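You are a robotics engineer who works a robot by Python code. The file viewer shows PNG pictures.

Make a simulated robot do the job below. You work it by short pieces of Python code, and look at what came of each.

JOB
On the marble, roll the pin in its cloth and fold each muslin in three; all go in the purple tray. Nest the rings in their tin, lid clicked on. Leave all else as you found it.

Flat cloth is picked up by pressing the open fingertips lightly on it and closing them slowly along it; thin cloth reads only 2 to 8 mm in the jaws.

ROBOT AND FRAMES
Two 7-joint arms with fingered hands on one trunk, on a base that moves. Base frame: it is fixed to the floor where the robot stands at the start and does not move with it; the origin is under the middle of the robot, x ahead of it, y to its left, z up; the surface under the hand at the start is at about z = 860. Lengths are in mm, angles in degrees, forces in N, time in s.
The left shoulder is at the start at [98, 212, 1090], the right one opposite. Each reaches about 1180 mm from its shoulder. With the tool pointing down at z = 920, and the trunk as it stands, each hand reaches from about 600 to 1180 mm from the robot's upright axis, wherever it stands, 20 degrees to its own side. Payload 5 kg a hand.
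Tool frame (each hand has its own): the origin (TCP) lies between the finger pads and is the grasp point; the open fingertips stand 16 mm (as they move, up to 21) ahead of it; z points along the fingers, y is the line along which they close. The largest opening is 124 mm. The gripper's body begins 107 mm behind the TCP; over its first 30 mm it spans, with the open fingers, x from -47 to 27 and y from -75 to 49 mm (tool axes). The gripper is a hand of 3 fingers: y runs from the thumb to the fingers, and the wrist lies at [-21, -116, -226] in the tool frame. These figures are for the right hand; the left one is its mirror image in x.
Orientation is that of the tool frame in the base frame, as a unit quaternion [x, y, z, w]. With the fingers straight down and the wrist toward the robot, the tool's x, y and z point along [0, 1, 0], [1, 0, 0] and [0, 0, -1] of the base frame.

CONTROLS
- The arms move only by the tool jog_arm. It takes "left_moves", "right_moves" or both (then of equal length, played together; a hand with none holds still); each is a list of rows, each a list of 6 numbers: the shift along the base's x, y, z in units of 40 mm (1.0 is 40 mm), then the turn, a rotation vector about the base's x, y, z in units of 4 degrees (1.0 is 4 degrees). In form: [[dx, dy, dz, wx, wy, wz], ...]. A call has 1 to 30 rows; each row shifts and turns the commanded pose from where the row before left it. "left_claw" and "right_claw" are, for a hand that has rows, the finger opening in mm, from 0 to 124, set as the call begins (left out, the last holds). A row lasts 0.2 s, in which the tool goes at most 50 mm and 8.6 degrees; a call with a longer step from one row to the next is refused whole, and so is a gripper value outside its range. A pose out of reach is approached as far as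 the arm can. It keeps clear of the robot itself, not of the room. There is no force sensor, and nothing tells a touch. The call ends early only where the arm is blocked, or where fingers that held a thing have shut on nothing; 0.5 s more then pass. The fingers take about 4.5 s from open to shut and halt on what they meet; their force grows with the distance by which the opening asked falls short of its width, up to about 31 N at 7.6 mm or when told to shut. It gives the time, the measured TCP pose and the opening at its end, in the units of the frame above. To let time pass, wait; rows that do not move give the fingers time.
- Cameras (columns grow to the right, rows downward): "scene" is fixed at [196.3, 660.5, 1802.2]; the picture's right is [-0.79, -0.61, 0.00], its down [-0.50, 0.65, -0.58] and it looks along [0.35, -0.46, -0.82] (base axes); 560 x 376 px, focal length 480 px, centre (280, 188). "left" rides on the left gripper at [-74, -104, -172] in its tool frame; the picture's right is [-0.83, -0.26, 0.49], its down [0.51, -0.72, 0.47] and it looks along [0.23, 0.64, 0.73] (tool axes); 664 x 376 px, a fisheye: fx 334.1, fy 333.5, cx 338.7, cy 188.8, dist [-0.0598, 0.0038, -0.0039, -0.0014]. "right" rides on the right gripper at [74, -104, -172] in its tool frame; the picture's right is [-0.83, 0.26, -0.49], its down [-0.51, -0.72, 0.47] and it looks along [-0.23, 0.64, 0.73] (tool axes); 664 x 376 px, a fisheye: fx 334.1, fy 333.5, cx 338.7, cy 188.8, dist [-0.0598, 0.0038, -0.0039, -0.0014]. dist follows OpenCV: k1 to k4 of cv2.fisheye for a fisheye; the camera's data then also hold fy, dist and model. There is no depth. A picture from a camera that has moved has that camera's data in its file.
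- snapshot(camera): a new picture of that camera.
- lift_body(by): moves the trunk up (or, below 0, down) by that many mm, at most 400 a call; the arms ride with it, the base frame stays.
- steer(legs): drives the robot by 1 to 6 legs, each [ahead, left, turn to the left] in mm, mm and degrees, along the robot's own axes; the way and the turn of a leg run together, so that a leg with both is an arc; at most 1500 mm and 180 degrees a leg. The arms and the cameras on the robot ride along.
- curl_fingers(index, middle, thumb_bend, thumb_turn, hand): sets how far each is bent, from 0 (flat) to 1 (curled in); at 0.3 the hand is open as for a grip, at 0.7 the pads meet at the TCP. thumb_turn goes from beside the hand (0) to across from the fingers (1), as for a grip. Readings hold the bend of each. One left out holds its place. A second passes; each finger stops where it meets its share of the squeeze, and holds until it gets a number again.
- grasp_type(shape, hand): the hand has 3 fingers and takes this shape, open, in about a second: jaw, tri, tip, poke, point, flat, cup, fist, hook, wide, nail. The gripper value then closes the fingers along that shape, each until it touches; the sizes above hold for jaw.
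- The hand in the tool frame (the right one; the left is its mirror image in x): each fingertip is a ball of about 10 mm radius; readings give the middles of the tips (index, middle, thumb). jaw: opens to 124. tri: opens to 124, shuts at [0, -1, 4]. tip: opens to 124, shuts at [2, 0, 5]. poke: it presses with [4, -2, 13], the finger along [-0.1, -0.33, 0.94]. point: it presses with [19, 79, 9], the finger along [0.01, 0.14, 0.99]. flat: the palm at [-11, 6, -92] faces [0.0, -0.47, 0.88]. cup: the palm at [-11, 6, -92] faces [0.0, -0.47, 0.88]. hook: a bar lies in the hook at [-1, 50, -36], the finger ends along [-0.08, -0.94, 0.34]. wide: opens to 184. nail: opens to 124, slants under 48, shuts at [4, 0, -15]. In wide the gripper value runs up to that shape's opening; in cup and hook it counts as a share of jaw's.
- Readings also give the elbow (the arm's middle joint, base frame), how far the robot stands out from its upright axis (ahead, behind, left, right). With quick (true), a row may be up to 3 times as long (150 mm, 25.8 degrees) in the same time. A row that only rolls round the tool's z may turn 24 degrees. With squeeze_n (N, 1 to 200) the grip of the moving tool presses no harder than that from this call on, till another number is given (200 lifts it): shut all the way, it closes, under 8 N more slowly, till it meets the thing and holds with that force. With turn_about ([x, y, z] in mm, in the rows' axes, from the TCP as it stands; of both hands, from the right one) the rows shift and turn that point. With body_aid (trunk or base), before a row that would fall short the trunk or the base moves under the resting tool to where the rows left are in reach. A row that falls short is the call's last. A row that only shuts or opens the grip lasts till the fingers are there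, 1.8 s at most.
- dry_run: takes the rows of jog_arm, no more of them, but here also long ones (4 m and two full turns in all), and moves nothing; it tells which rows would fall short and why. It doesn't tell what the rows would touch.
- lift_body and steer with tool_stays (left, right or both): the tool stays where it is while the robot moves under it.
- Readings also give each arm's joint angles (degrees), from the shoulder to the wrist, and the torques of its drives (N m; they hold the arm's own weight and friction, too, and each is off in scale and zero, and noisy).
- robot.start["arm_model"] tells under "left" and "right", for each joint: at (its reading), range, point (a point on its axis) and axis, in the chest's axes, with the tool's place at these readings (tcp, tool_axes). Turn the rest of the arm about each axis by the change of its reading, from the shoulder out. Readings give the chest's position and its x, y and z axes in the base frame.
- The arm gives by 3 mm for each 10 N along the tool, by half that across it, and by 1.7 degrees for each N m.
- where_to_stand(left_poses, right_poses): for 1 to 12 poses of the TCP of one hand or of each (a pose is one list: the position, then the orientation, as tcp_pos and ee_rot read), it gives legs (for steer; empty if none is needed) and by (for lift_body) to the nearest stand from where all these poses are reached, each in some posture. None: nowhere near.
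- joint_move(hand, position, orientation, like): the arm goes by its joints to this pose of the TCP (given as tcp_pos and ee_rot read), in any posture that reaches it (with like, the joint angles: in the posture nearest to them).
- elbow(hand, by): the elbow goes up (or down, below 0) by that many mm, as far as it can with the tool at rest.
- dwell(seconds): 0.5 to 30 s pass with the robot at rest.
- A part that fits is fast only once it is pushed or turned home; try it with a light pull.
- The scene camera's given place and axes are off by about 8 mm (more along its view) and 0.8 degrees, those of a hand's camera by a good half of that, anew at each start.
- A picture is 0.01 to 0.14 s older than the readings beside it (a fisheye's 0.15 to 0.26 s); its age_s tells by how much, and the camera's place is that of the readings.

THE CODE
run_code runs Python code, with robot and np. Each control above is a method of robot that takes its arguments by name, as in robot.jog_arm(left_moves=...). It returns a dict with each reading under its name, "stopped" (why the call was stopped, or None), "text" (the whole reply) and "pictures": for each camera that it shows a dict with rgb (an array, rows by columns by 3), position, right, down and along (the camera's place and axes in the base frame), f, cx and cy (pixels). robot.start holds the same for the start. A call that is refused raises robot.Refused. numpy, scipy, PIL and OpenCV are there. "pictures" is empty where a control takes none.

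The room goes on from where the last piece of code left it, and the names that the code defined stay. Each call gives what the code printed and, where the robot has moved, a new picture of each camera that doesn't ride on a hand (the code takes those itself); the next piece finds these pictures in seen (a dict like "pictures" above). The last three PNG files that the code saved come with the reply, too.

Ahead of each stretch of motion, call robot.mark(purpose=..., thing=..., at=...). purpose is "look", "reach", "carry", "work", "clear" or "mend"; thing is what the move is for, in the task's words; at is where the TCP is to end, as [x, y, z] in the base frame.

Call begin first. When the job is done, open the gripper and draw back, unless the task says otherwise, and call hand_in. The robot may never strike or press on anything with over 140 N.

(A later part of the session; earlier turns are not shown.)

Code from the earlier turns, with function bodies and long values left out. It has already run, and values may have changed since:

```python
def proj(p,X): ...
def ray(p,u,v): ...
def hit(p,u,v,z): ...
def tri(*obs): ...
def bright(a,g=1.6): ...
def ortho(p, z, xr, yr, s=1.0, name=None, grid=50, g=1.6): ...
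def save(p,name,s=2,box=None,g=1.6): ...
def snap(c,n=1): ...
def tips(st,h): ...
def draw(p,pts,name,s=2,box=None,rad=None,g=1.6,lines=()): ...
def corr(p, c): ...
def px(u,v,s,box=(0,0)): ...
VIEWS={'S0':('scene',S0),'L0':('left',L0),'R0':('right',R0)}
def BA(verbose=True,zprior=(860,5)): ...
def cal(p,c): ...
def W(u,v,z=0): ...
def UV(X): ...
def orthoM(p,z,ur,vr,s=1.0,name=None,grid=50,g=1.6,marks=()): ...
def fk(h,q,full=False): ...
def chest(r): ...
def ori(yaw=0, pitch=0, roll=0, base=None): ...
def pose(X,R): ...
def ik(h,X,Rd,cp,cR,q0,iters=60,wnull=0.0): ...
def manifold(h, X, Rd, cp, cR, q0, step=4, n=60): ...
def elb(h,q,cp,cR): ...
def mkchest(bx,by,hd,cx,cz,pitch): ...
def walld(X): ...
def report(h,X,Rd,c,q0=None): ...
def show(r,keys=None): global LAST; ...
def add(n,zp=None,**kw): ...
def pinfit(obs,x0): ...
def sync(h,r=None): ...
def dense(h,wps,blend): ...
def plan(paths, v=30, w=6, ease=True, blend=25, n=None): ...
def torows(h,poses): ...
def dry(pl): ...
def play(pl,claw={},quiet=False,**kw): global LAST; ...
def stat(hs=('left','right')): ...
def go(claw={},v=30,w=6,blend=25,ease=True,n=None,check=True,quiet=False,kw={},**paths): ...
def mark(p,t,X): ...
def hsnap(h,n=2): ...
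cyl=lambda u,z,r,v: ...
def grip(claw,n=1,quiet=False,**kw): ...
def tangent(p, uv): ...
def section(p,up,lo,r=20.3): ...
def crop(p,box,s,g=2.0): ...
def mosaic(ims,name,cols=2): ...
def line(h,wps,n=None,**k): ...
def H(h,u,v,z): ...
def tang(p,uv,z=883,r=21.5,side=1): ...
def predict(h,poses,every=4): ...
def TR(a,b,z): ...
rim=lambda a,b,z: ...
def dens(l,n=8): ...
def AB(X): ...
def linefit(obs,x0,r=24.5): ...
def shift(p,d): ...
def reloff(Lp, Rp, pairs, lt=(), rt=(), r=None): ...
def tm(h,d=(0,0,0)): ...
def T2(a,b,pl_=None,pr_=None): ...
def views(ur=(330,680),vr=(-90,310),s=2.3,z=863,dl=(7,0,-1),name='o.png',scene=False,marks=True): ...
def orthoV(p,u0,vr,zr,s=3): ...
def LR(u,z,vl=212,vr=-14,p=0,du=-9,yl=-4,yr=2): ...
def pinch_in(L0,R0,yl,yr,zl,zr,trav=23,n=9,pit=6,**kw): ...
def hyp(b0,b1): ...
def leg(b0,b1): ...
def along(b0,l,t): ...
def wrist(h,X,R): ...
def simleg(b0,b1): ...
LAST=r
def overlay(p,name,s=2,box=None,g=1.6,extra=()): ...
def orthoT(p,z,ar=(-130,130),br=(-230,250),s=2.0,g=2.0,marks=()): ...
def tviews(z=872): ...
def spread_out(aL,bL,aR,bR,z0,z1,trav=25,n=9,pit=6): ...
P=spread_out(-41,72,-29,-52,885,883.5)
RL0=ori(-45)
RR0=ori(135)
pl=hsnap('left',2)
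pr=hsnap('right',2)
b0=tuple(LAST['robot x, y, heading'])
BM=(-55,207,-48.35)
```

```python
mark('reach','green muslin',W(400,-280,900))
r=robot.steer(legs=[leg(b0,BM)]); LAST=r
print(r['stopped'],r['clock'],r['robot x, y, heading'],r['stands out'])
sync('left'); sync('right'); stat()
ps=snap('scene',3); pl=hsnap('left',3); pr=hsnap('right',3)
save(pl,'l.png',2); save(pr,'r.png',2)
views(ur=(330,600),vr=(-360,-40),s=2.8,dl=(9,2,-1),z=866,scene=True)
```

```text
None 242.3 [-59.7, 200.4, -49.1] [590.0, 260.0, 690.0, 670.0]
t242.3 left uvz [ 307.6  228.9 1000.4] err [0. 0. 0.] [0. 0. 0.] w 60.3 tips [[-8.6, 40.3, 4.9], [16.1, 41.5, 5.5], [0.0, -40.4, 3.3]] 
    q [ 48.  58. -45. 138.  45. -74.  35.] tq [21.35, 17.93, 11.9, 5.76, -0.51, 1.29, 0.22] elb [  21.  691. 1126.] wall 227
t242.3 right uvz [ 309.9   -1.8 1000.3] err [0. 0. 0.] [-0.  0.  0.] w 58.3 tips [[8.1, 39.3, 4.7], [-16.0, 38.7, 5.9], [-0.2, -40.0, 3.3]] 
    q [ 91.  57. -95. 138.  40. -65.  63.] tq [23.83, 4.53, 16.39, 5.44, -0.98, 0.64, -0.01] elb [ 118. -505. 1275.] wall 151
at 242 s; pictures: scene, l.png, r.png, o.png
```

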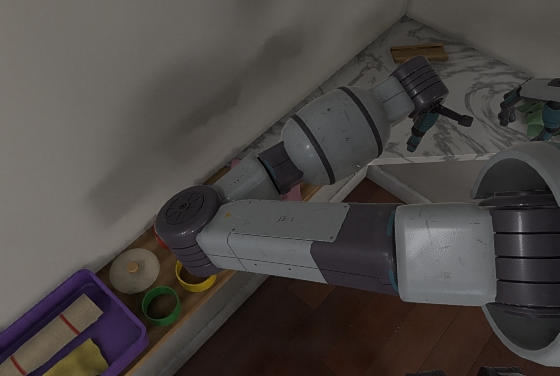

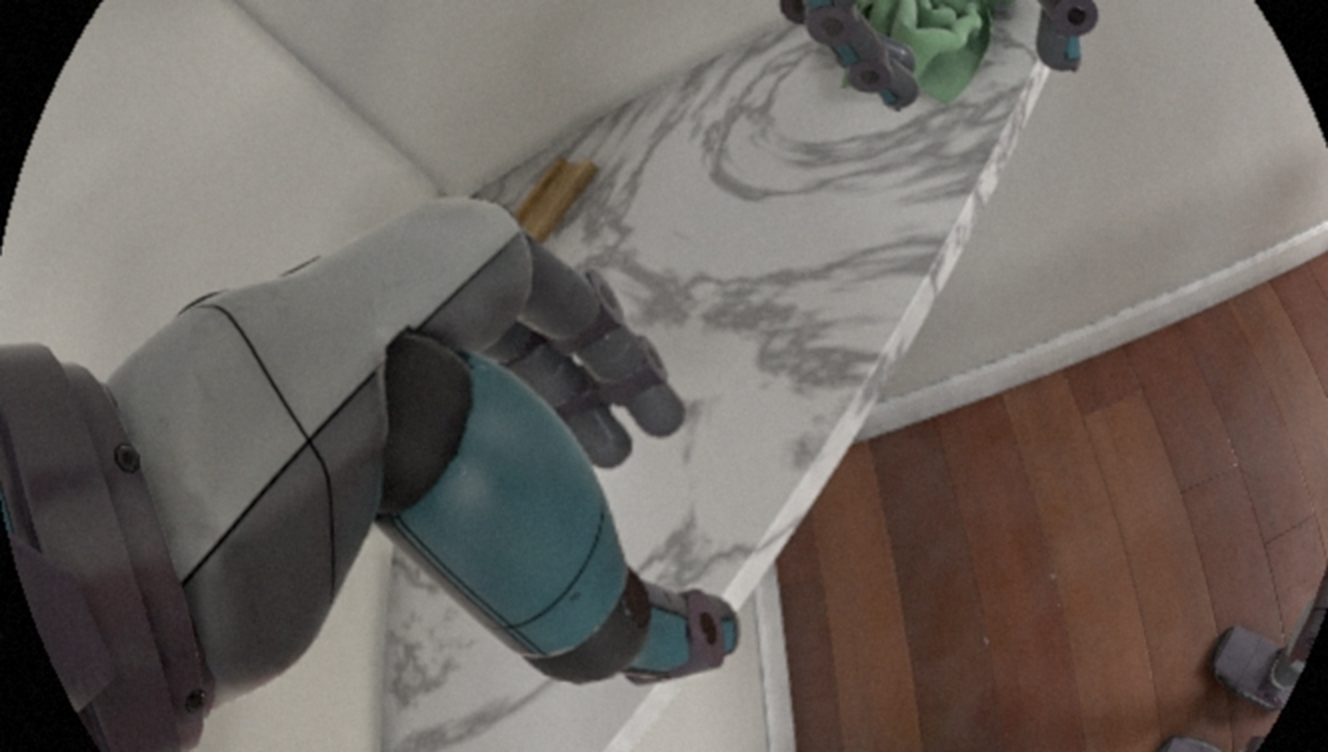

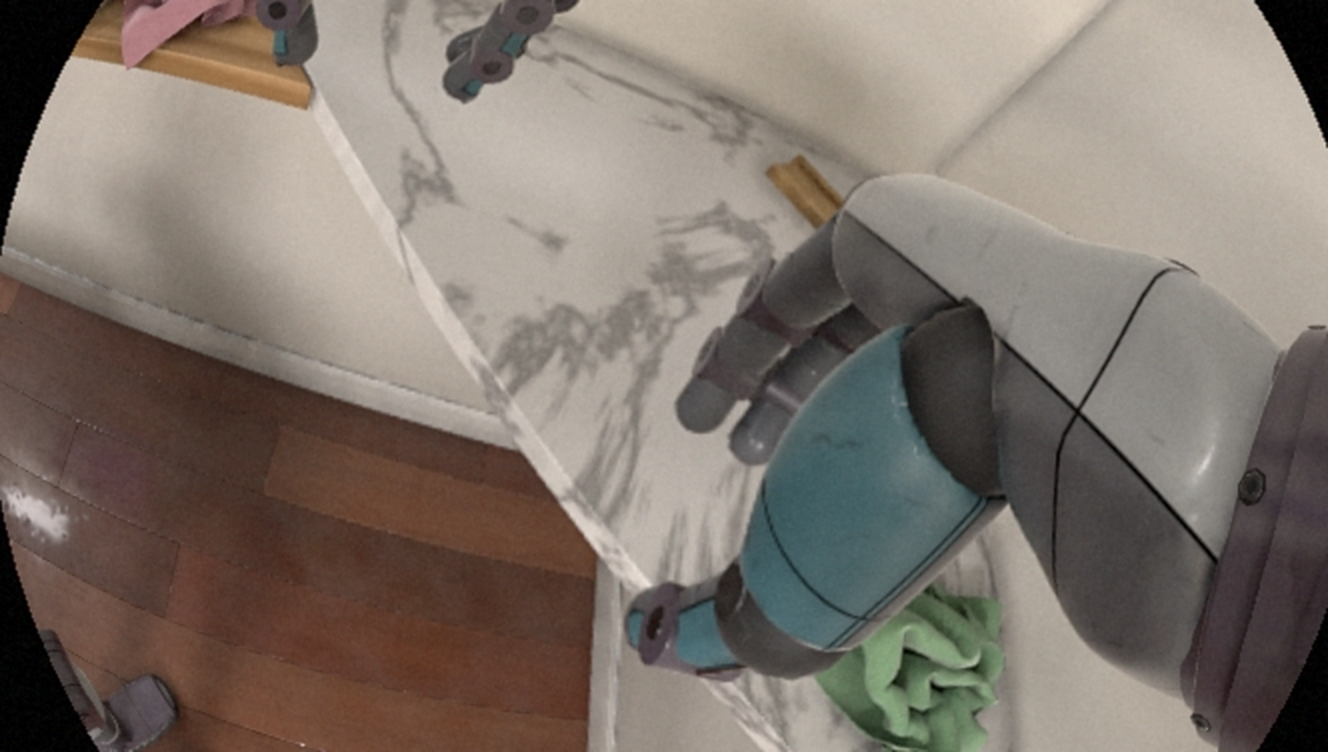

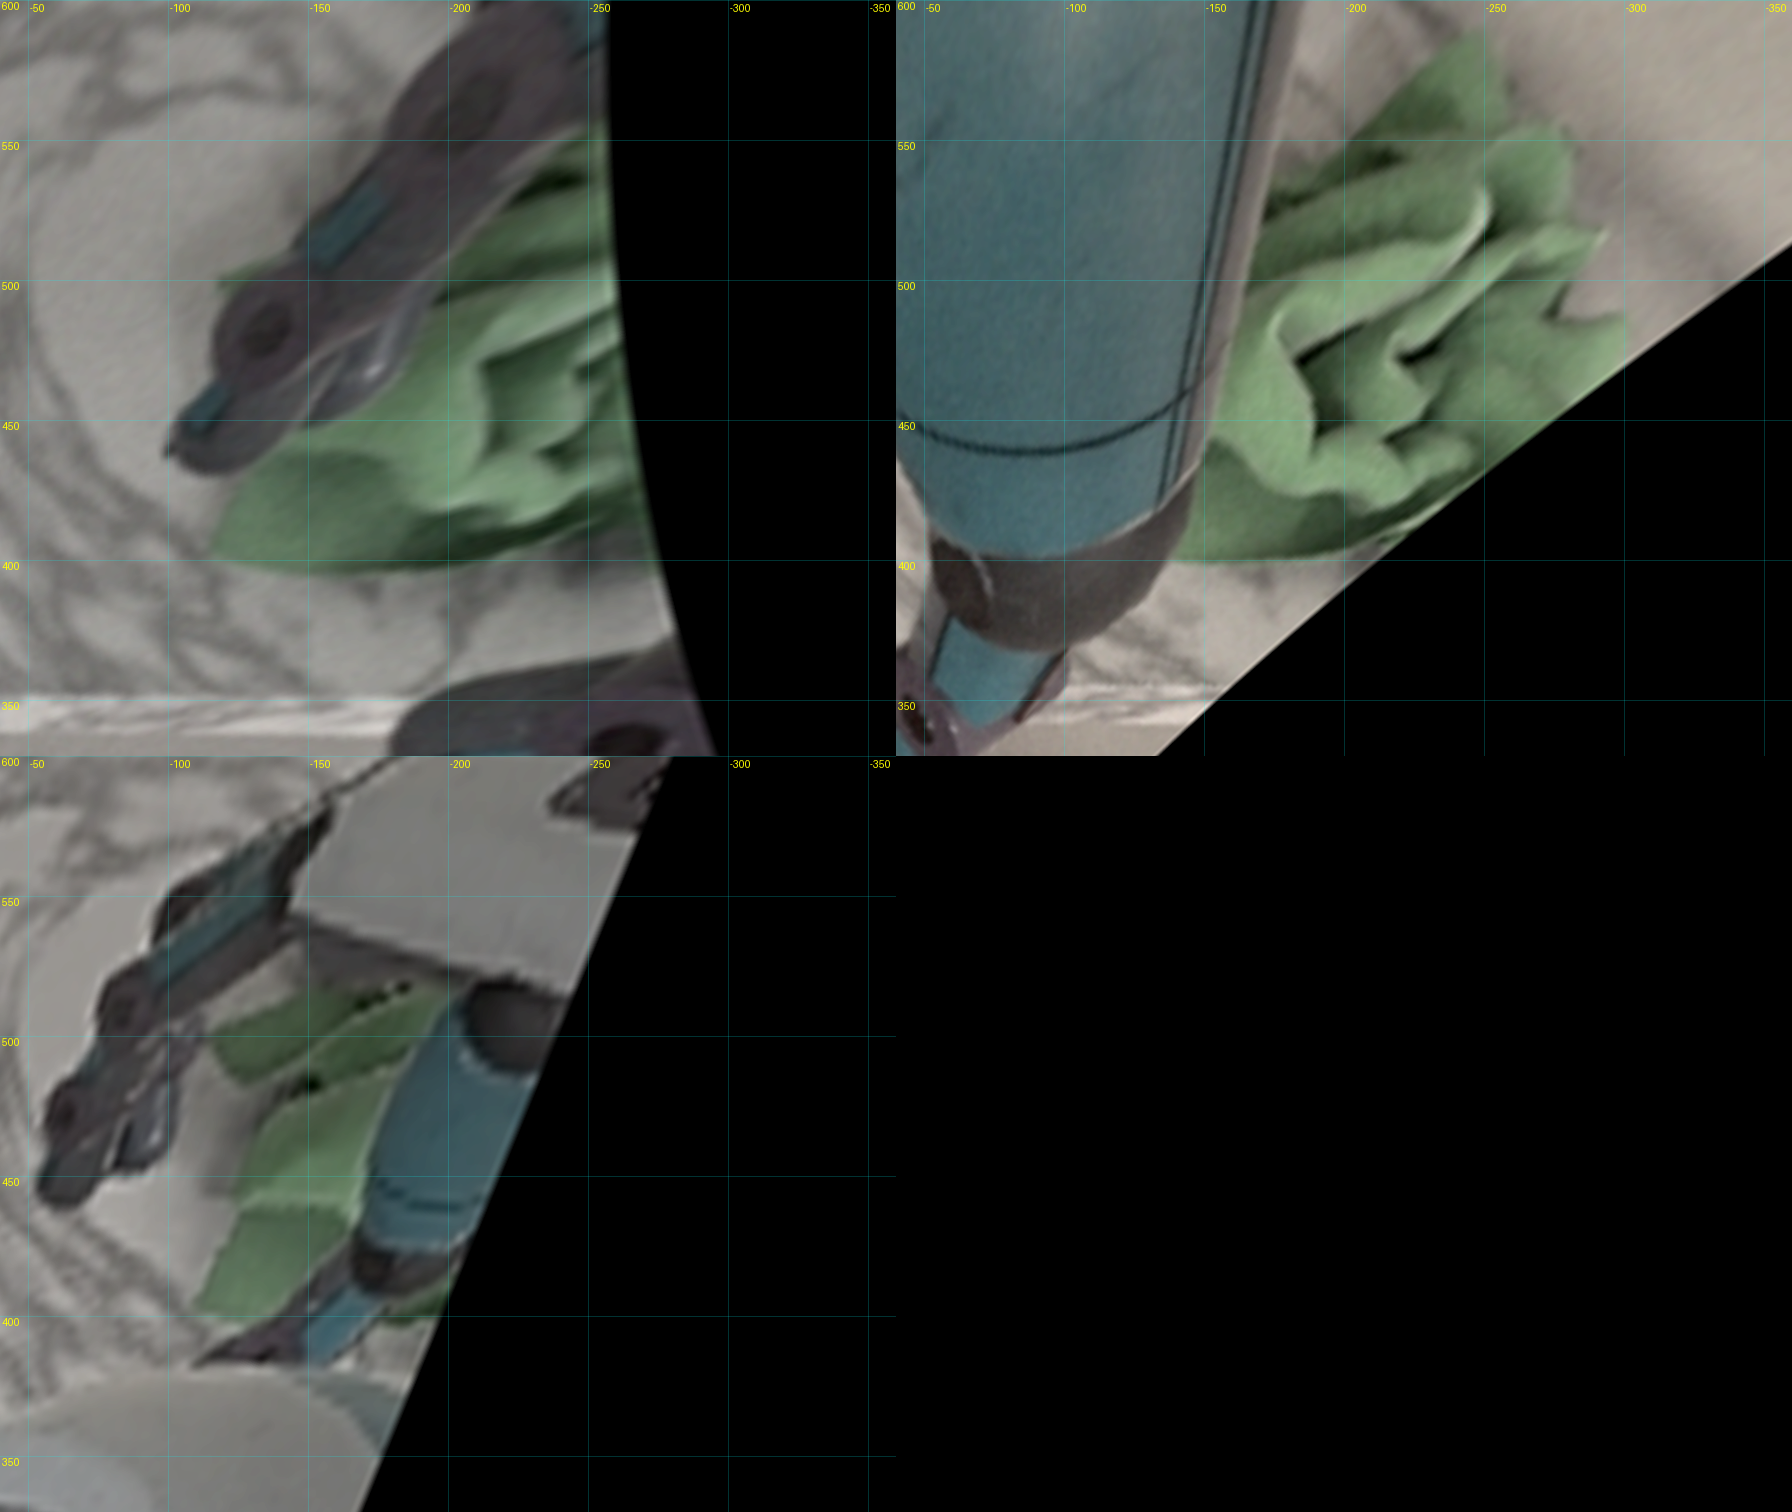

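```python
P=plan(dict(left=[(W(370,-80,965),ori(-30)),(W(405,-125,925),ori(-30))],right=[(W(365,-250,965),ori(22)),(W(395,-285,925),ori(20))]),v=[36,22])
print(dry(P)[:80]); predict('left',P['left'],3); predict('right',P['right'],3)
```

```text
every row is in reach
left fingertips at the last pose, as now bent (base frame)
0 tcp [365. -92. 998.] e 0.0 q [ 49.  55. -46. 138.  44. -76.  36.] elb [ 529.  423. 1111.] wall 228
3 tcp [ 300. -178.  986.] e 0.0 q [ 53.  39. -54. 133.  35. -85.  40.] elb [ 503.  301. 1052.] wall 246
6 tcp [ 236. -263.  974.] e 0.0 q [ 57.  25. -59. 124.  28. -89.  43.] elb [ 460.  195. 1026.] wall 283
9 tcp [ 184. -341.  956.] e 0.0 q [ 59.  14. -63. 113.  23. -89.  44.] elb [ 413.  118. 1020.] wall 325
12 tcp [ 176. -386.  925.] e 0.0 q [ 59.  11. -65. 105.  22. -84.  43.] elb [ 392.   94. 1017.] wall 345
0 tcp [ 196. -244.  998.] e 0.0 q [ 91.  59. -95. 138.  41. -63.  61.] elb [-313. -421. 1278.] wall 154
3 tcp [ 146. -315.  986.] e 0.0 q [ 91.  69. -96. 135.  44. -55.  53.] elb [-392. -395. 1295.] wall 174
6 tcp [  95. -385.  974.] e 0.0 q [ 92.  77. -97. 130.  50. -47.  43.] elb [-449. -367. 1309.] wall 200
9 tcp [  55. -448.  956.] e 0.0 q [ 92.  80. -98. 123.  56. -41.  34.] elb [-476. -349. 1315.] wall 216
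12 tcp [  50. -485.  925.] e 0.0 q [ 90.  79. -99. 117.  56. -37.  33.] elb [-466. -355. 1308.] wall 210
at 242 s; pictures: scene
```

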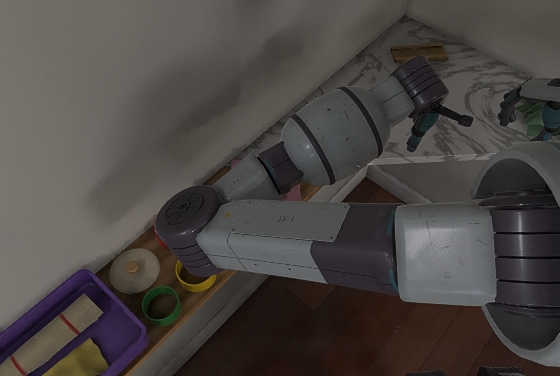

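```python
ortho(pl,0,(-1400,700),(-900,900),0.5,'o1.png')
print([hit(pl,a/2,b/2,0).round() for a,b in [(1320,260),(1320,400),(1300,560)]])
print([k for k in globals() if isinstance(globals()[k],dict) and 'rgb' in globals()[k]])
print(type(VIEWS), len(VIEWS))
```

```text
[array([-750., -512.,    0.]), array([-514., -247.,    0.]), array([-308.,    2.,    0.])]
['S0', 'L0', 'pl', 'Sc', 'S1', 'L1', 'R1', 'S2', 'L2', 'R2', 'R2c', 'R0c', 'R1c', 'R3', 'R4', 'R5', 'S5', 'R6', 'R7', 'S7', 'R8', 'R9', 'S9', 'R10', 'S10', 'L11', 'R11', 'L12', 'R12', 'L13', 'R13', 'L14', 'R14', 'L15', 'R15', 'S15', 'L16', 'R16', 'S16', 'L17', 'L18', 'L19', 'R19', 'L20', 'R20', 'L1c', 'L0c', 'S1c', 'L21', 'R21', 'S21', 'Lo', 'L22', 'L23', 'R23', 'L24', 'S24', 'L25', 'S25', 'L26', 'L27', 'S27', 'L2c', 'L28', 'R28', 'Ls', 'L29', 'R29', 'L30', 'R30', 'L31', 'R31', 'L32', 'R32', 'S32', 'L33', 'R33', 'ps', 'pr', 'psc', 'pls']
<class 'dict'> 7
at 242 s; pictures: o1.png
```

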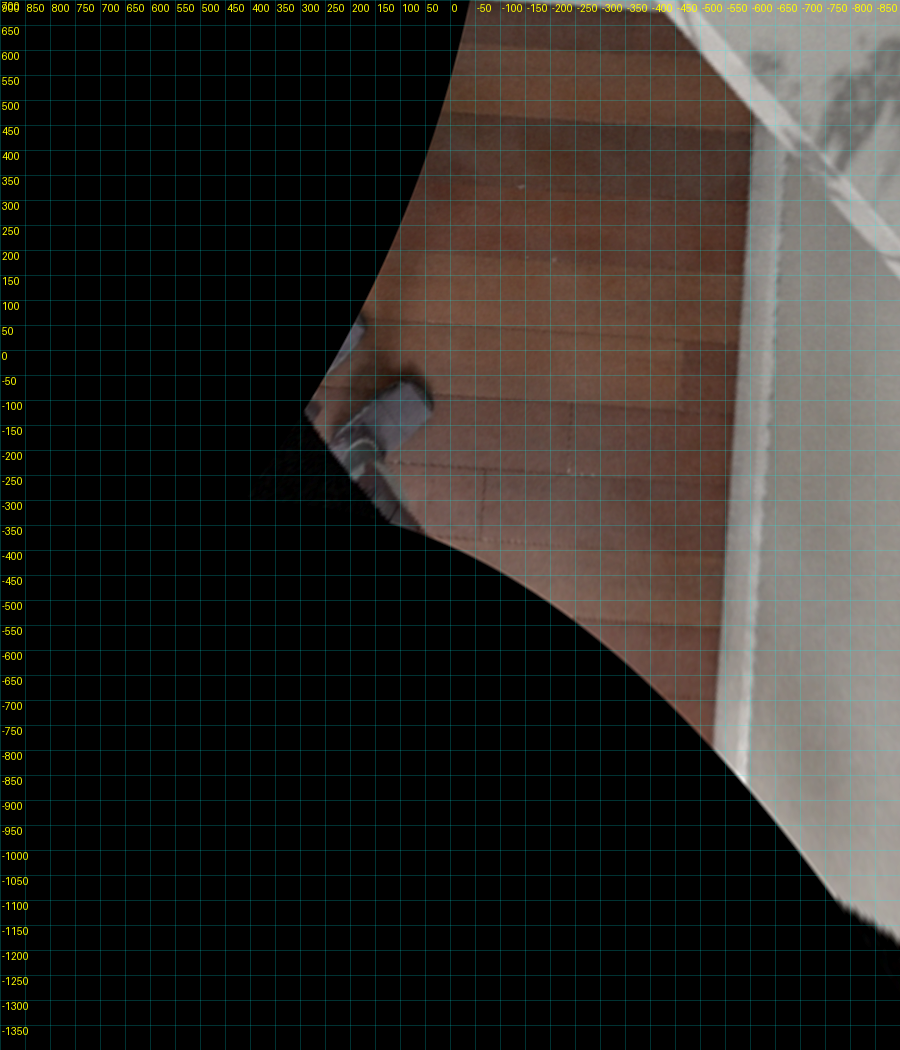

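```python
r=play(P,{'left':0,'right':0},squeeze_n=25)
ps=snap('scene',2); pl=hsnap('left',3); pr=hsnap('right',3)
save(pl,'l.png',2); save(pr,'r.png',2)
views(ur=(330,600),vr=(-360,-40),s=2.8,dl=(9,2,-1),z=866)
```

```text
t246.1 left uvz [ 405.7 -124.6  924.7] err [ 0.7  0.4 -0.3] [ 0.2 -0.1  0.1] w 0.0 tips [[-8.7, 5.6, 4.6], [16.8, 5.0, 4.1], [1.0, -8.9, 2.4]] 
    q [ 59.  11. -65. 105.  22. -84.  43.] tq [34.92, -7.81, 10.37, 10.02, -0.63, 1.29, 0.33] elb [ 190.  354. 1018.] wall 346
t246.1 right uvz [ 394.5 -285.3  924.6] err [-0.5 -0.3 -0.4] [ 0.1 -0.   0.1] w 0.0 tips [[9.4, 5.8, 4.3], [-16.0, 4.3, 5.1], [-0.6, -8.6, 3.2]] 
    q [ 89.  79. -98. 117.  56. -37.  32.] tq [18.0, 8.97, 18.96, 4.2, -0.55, 1.17, 0.03] elb [ -46. -586. 1306.] wall 210
at 246 s; pictures: scene, l.png, r.png, o.png
```

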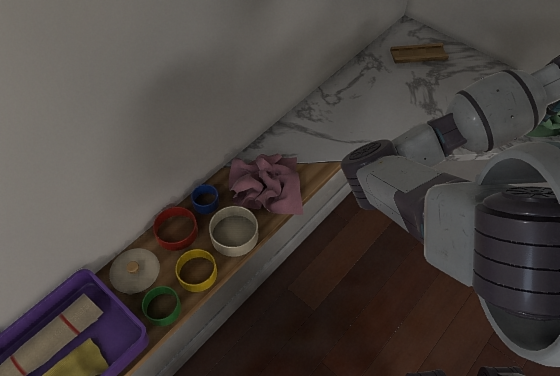

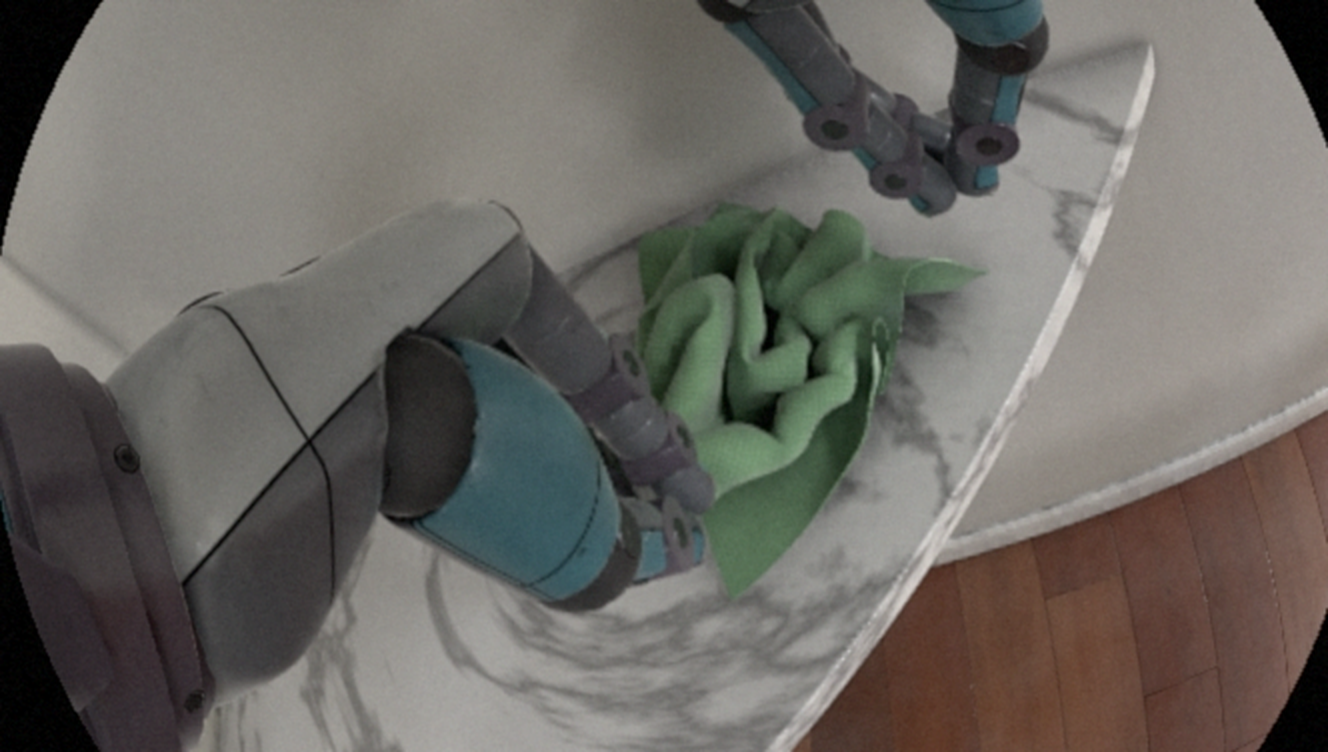

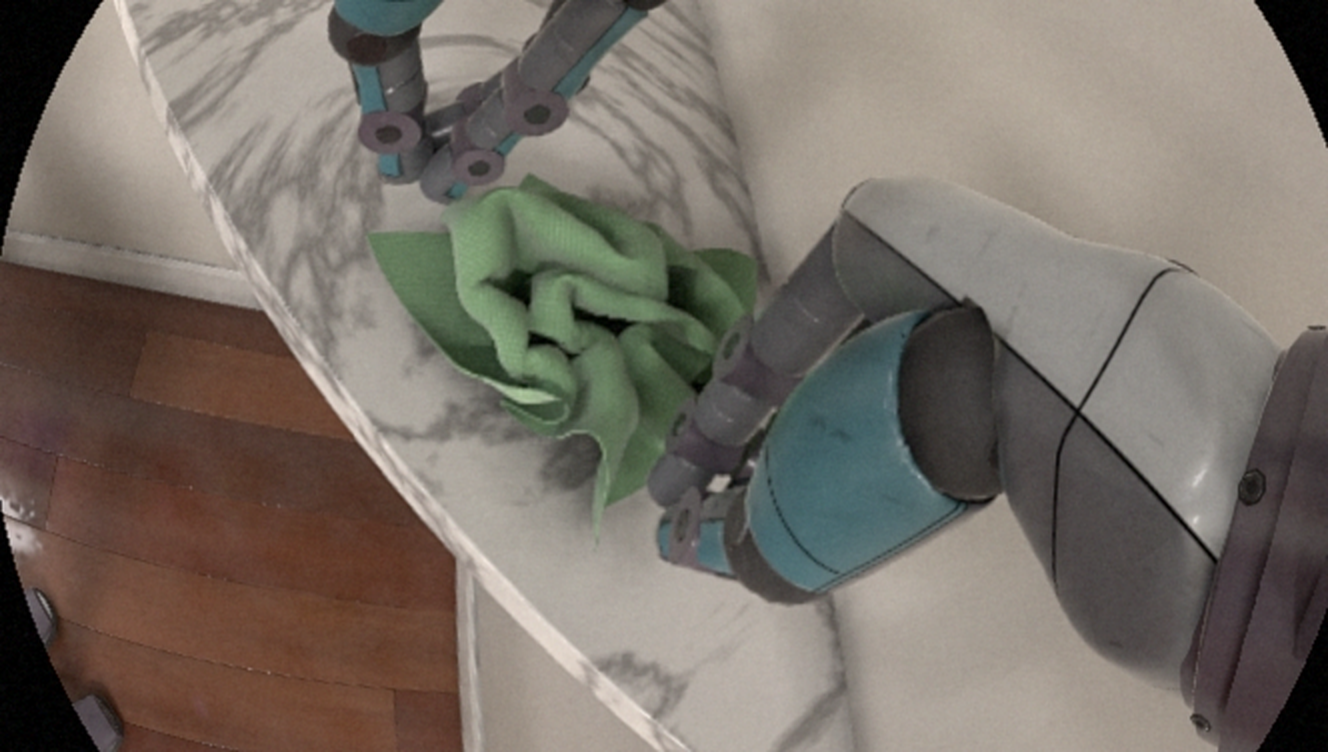

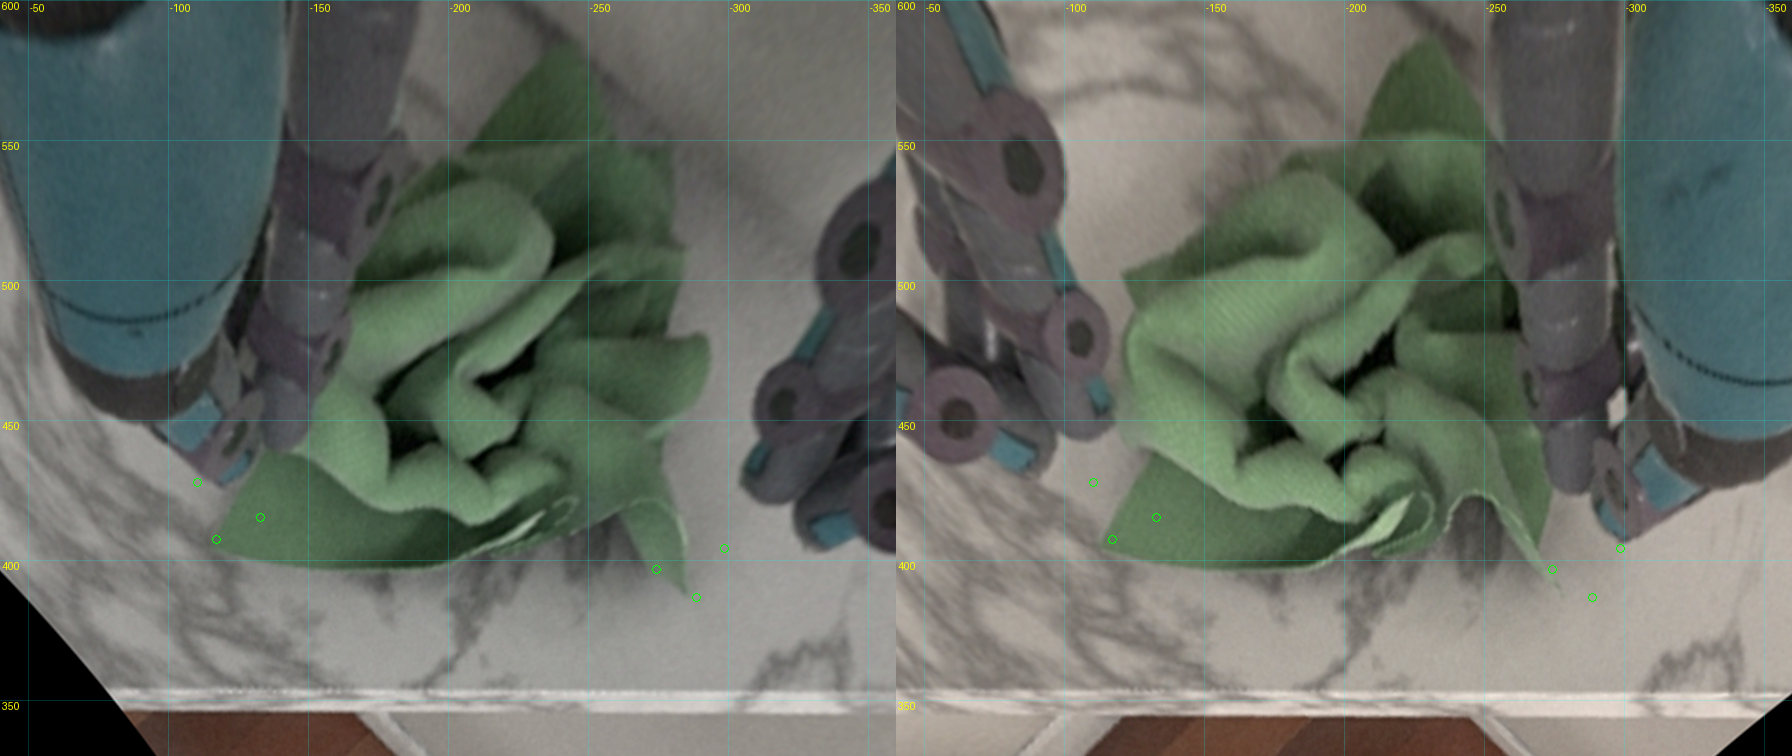

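```python
pls=shift(pl,W(9,2,-1))
mosaic([crop(pl,(395,90,510,200),7),crop(pr,(235,170,350,280),7)],'o.png',2)
for a,b in [((987,271),(597,543)),((908,268),(590,433)),((733,598),(368,235)),((640,238),(755,257)),((880,320),(567,407))]:
    o=tri((pls,a[0]/2-.25,a[1]/2-.25),(pr,b[0]/2-.25,b[1]/2-.25)); print(UV(o[0]),o[1])
import inspect
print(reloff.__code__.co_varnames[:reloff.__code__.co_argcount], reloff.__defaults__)
```

```text
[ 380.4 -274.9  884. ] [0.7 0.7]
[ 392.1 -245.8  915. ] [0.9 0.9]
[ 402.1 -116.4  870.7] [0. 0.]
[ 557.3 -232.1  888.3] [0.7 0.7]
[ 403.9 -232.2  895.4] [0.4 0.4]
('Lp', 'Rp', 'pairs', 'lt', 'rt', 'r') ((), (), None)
at 246 s; pictures: o.png
```

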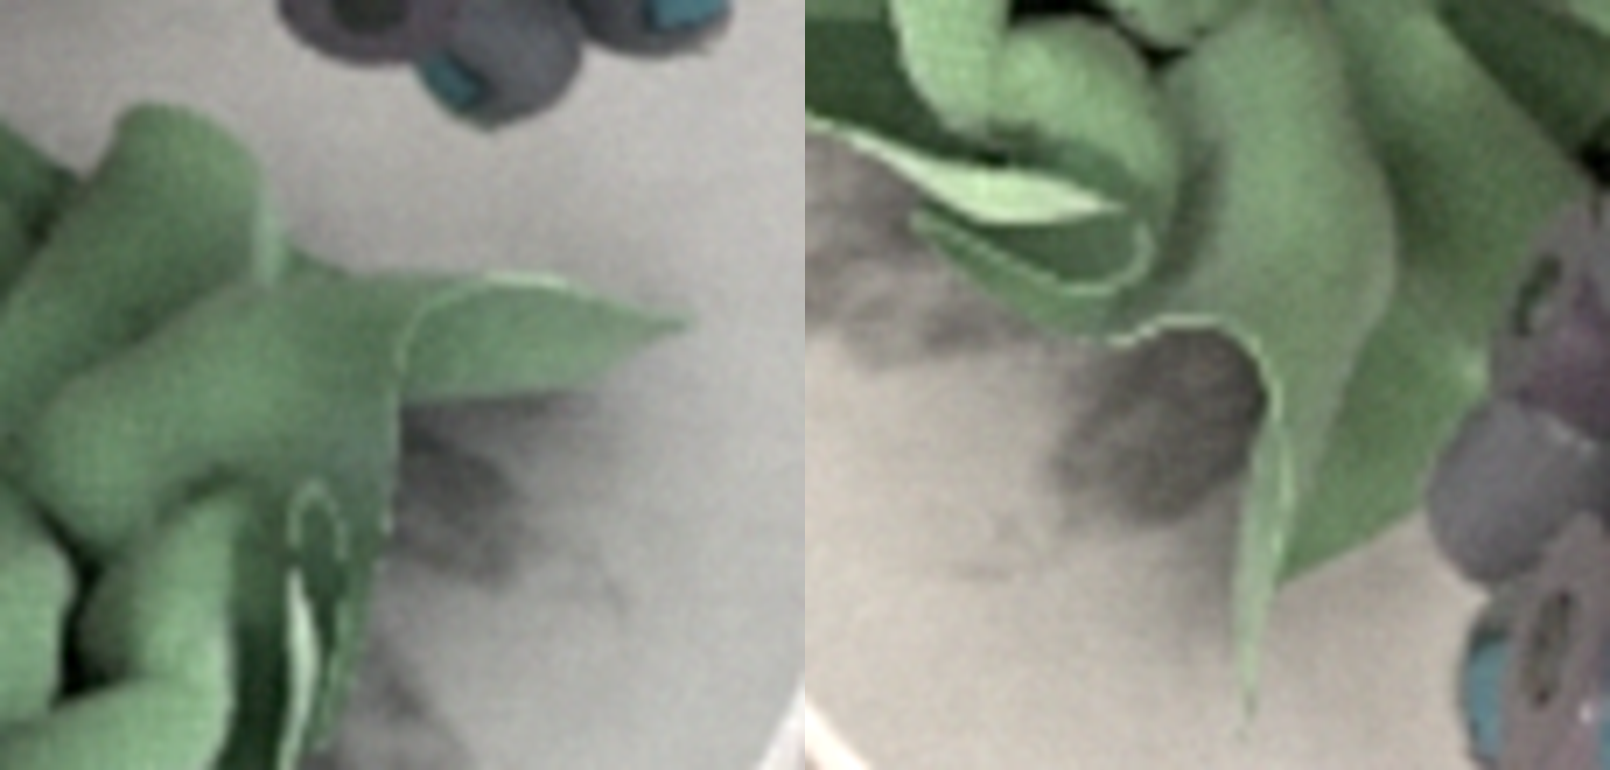

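```python
mark('reach','green muslin',W(435,-276,877))
RLd=ori(-30,0,4); RRd=ori(28,0,-5)
r=go(left=[(W(397,-117,897),RLd),(W(402,-122,886),RLd),(W(402,-122,876.5),RLd)],right=[(W(430,-285,902),RRd),(W(435,-277,886),RRd),(W(435,-276,876.5),RRd)],v=[20,12,7],blend=5)
pl=hsnap('left',2); pr=hsnap('right',2)
save(pl,'l.png',2); save(pr,'r.png',2)
views(ur=(330,600),vr=(-360,-40),s=2.8,dl=(9,2,-1),z=864)
```

```text
t248.0 left uvz [ 399.8 -124.1  879.8] err [-2.2 -2.1  3.3] [-0.6 -0.1 -0.1] w 0.0 tips [[-5.5, 3.1, 5.5], [15.2, 0.9, 2.4], [2.6, -8.6, 3.2]] 
    q [ 57.  11. -68. 102.  16. -82.  43.] tq [29.91, -0.92, 10.13, 7.28, -0.82, -0.27, 0.07] elb [ 176.  353. 1004.] wall 356
t248.0 right uvz [ 434.3 -275.7  879.6] err [-0.7  0.3  3.1] [ 0.5 -0.4 -0.2] w 0.0 tips [[7.7, 2.6, 5.1], [-15.0, 1.1, 3.8], [-1.3, -7.4, 2.1]] 
    q [  88.   72. -101.  110.   54.  -32.   26.] tq [16.99, 9.24, 13.7, 2.55, -0.35, 0.03, -0.32] elb [   5. -568. 1287.] wall 187
at 249 s; pictures: scene, l.png, r.png, o.png
```

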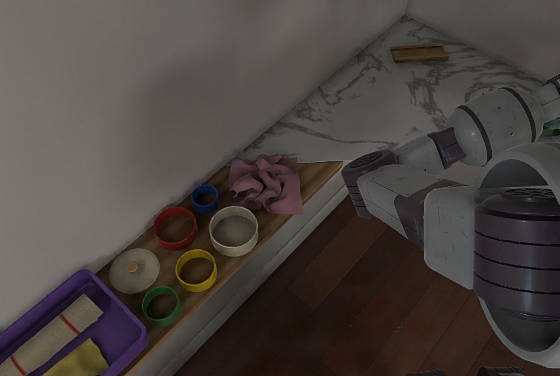

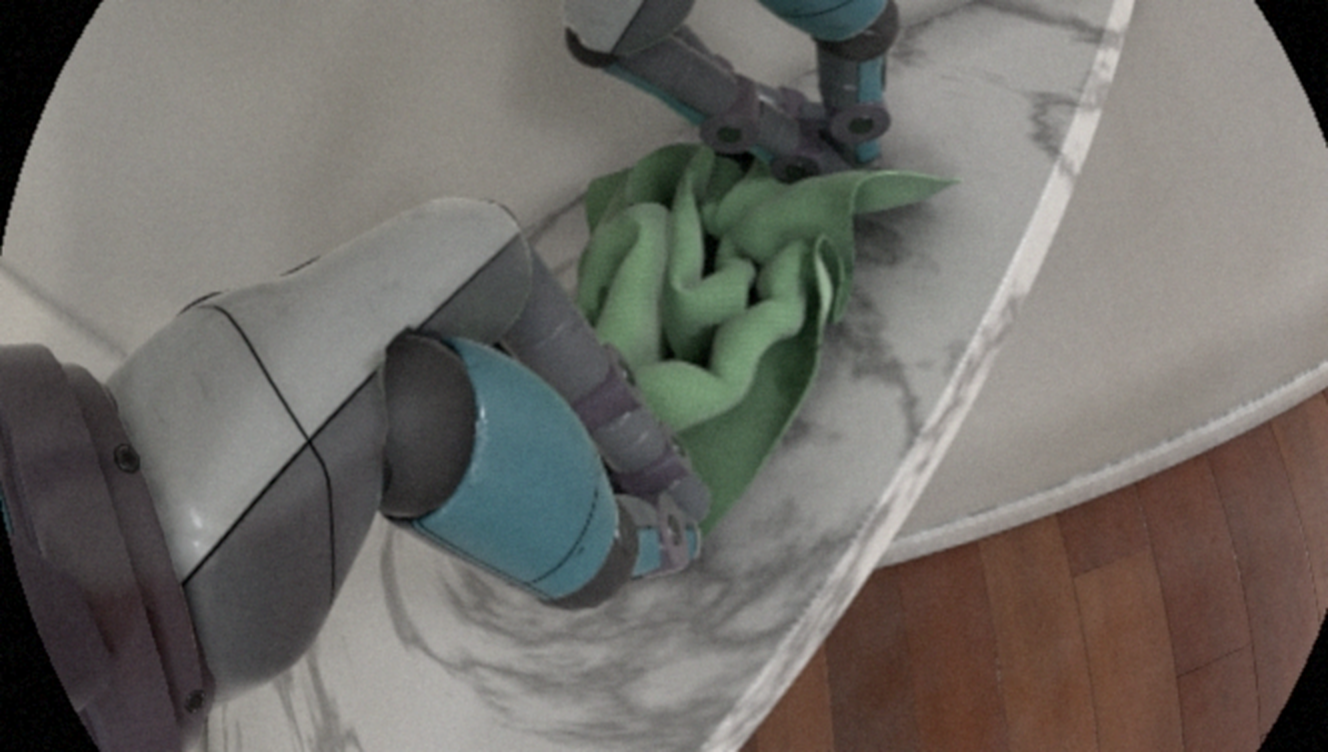

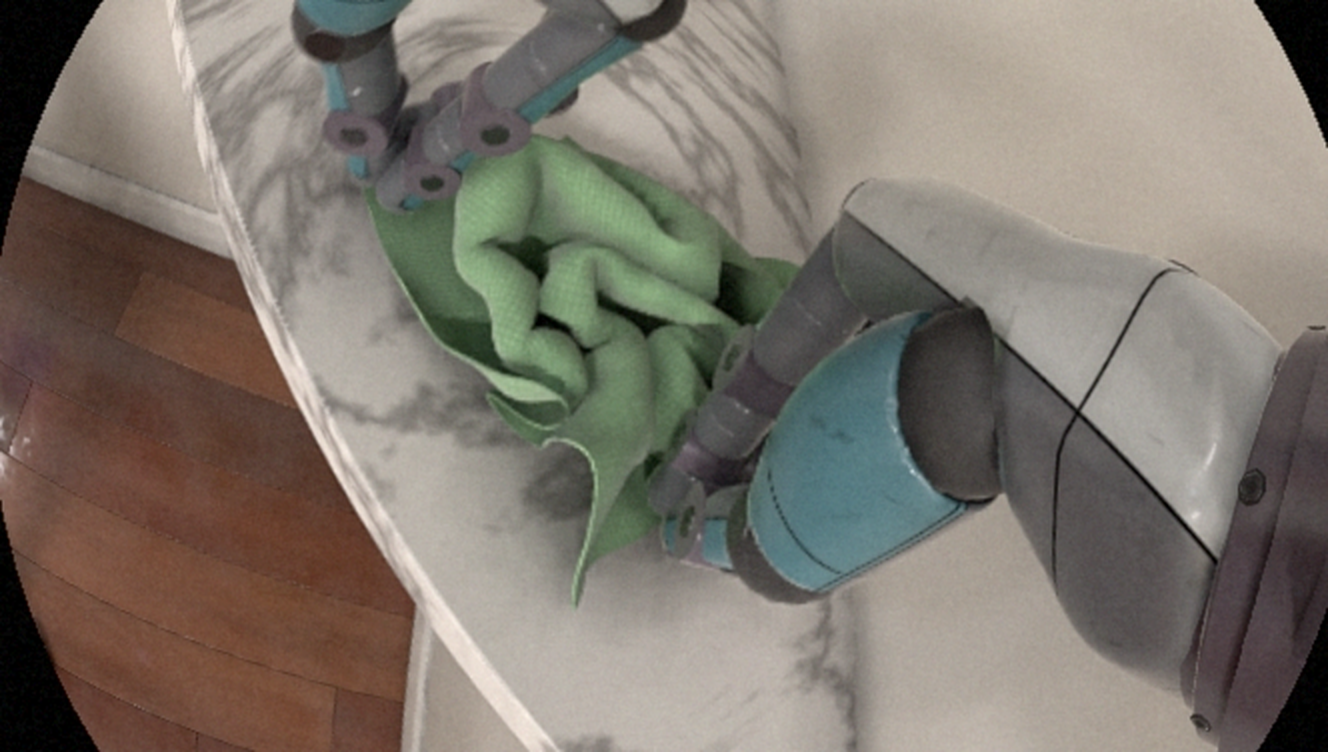

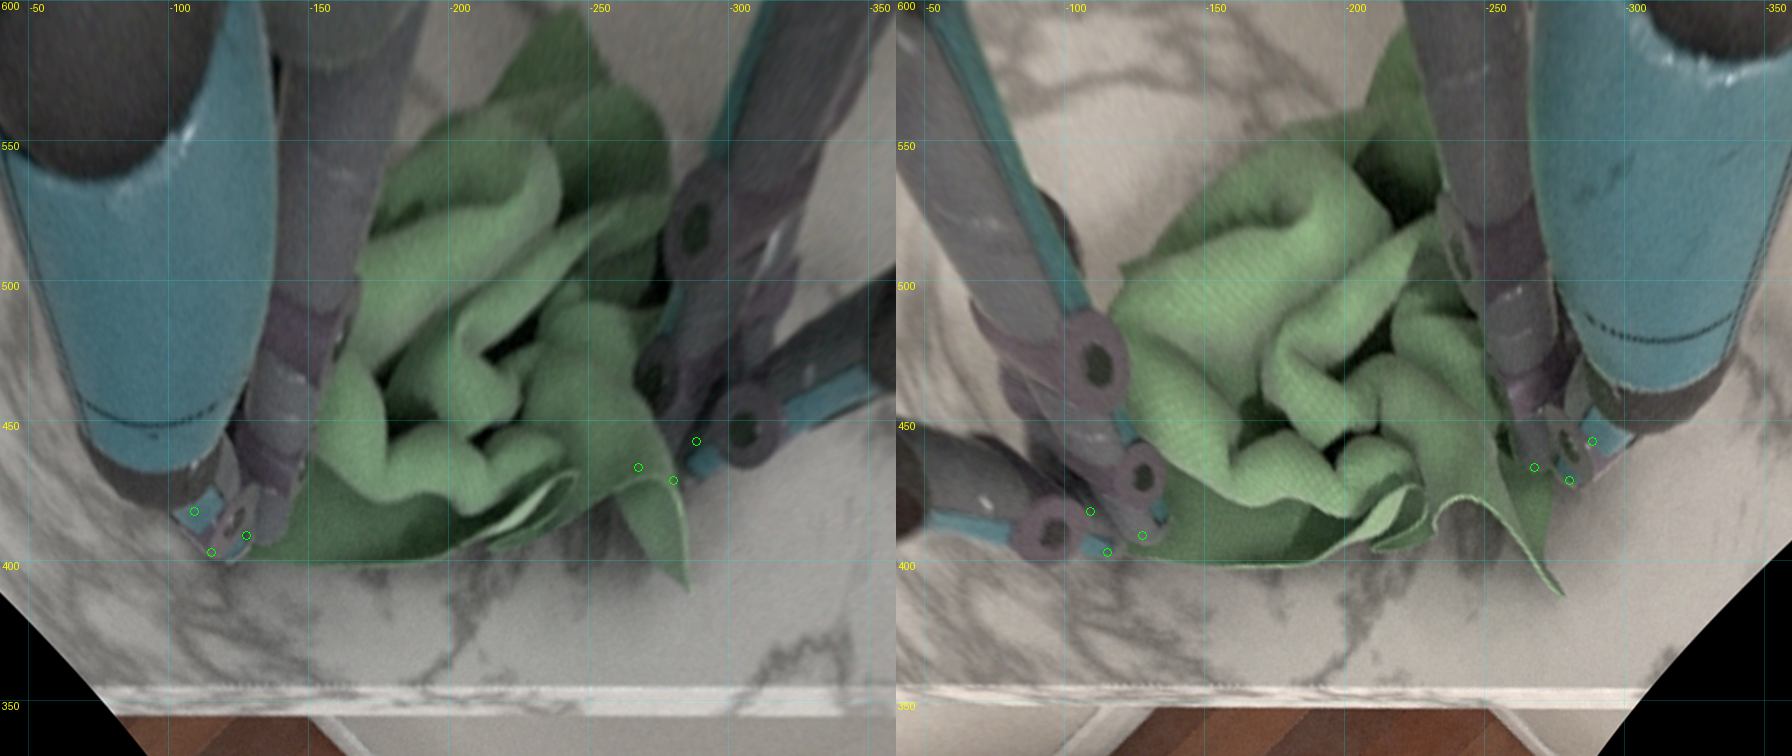

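```python
mark('carry','green muslin',W(440,-42,877))
r=go(left=[(W(400,10,876.5),RLd),(W(392,220,877),RLd)],right=[(W(436,-250,876.5),RRd),(W(440,-42,876.5),RRd)],v=24)
ps=snap('scene',2); pl=hsnap('left',2); pr=hsnap('right',2)
save(pl,'l.png',2); save(pr,'r.png',2)
views(ur=(330,680),vr=(-130,290),s=2.2,dl=(9,2,-1),z=864,scene=True)
```

```text
t252.3 left uvz [392.4 219.5 879. ] err [ 0.4 -0.5  2. ] [-0.4 -0.1 -0.1] w 0.0 tips [[-9.7, 2.7, 5.4], [15.8, 1.5, 3.4], [1.7, -5.7, 2.1]] 
    q [ 50.  51. -58. 122.  33. -64.  34.] tq [23.41, 16.72, 10.41, 6.5, -0.43, 0.49, -0.01] elb [  50.  652. 1091.] wall 234
t252.3 right uvz [440.4 -42.6 879.6] err [ 0.4 -0.6  3.1] [ 0.3 -0.3 -0.2] w 0.0 tips [[7.7, 2.6, 5.1], [-15.0, 1.1, 3.8], [-1.6, -7.2, 2.5]] 
    q [ 83.  51. -96. 115.  35. -52.  52.] tq [23.17, 5.3, 14.98, 6.47, -0.28, 0.92, 0.0] elb [ 138. -476. 1224.] wall 157
at 253 s; pictures: scene, l.png, r.png, o.png
```

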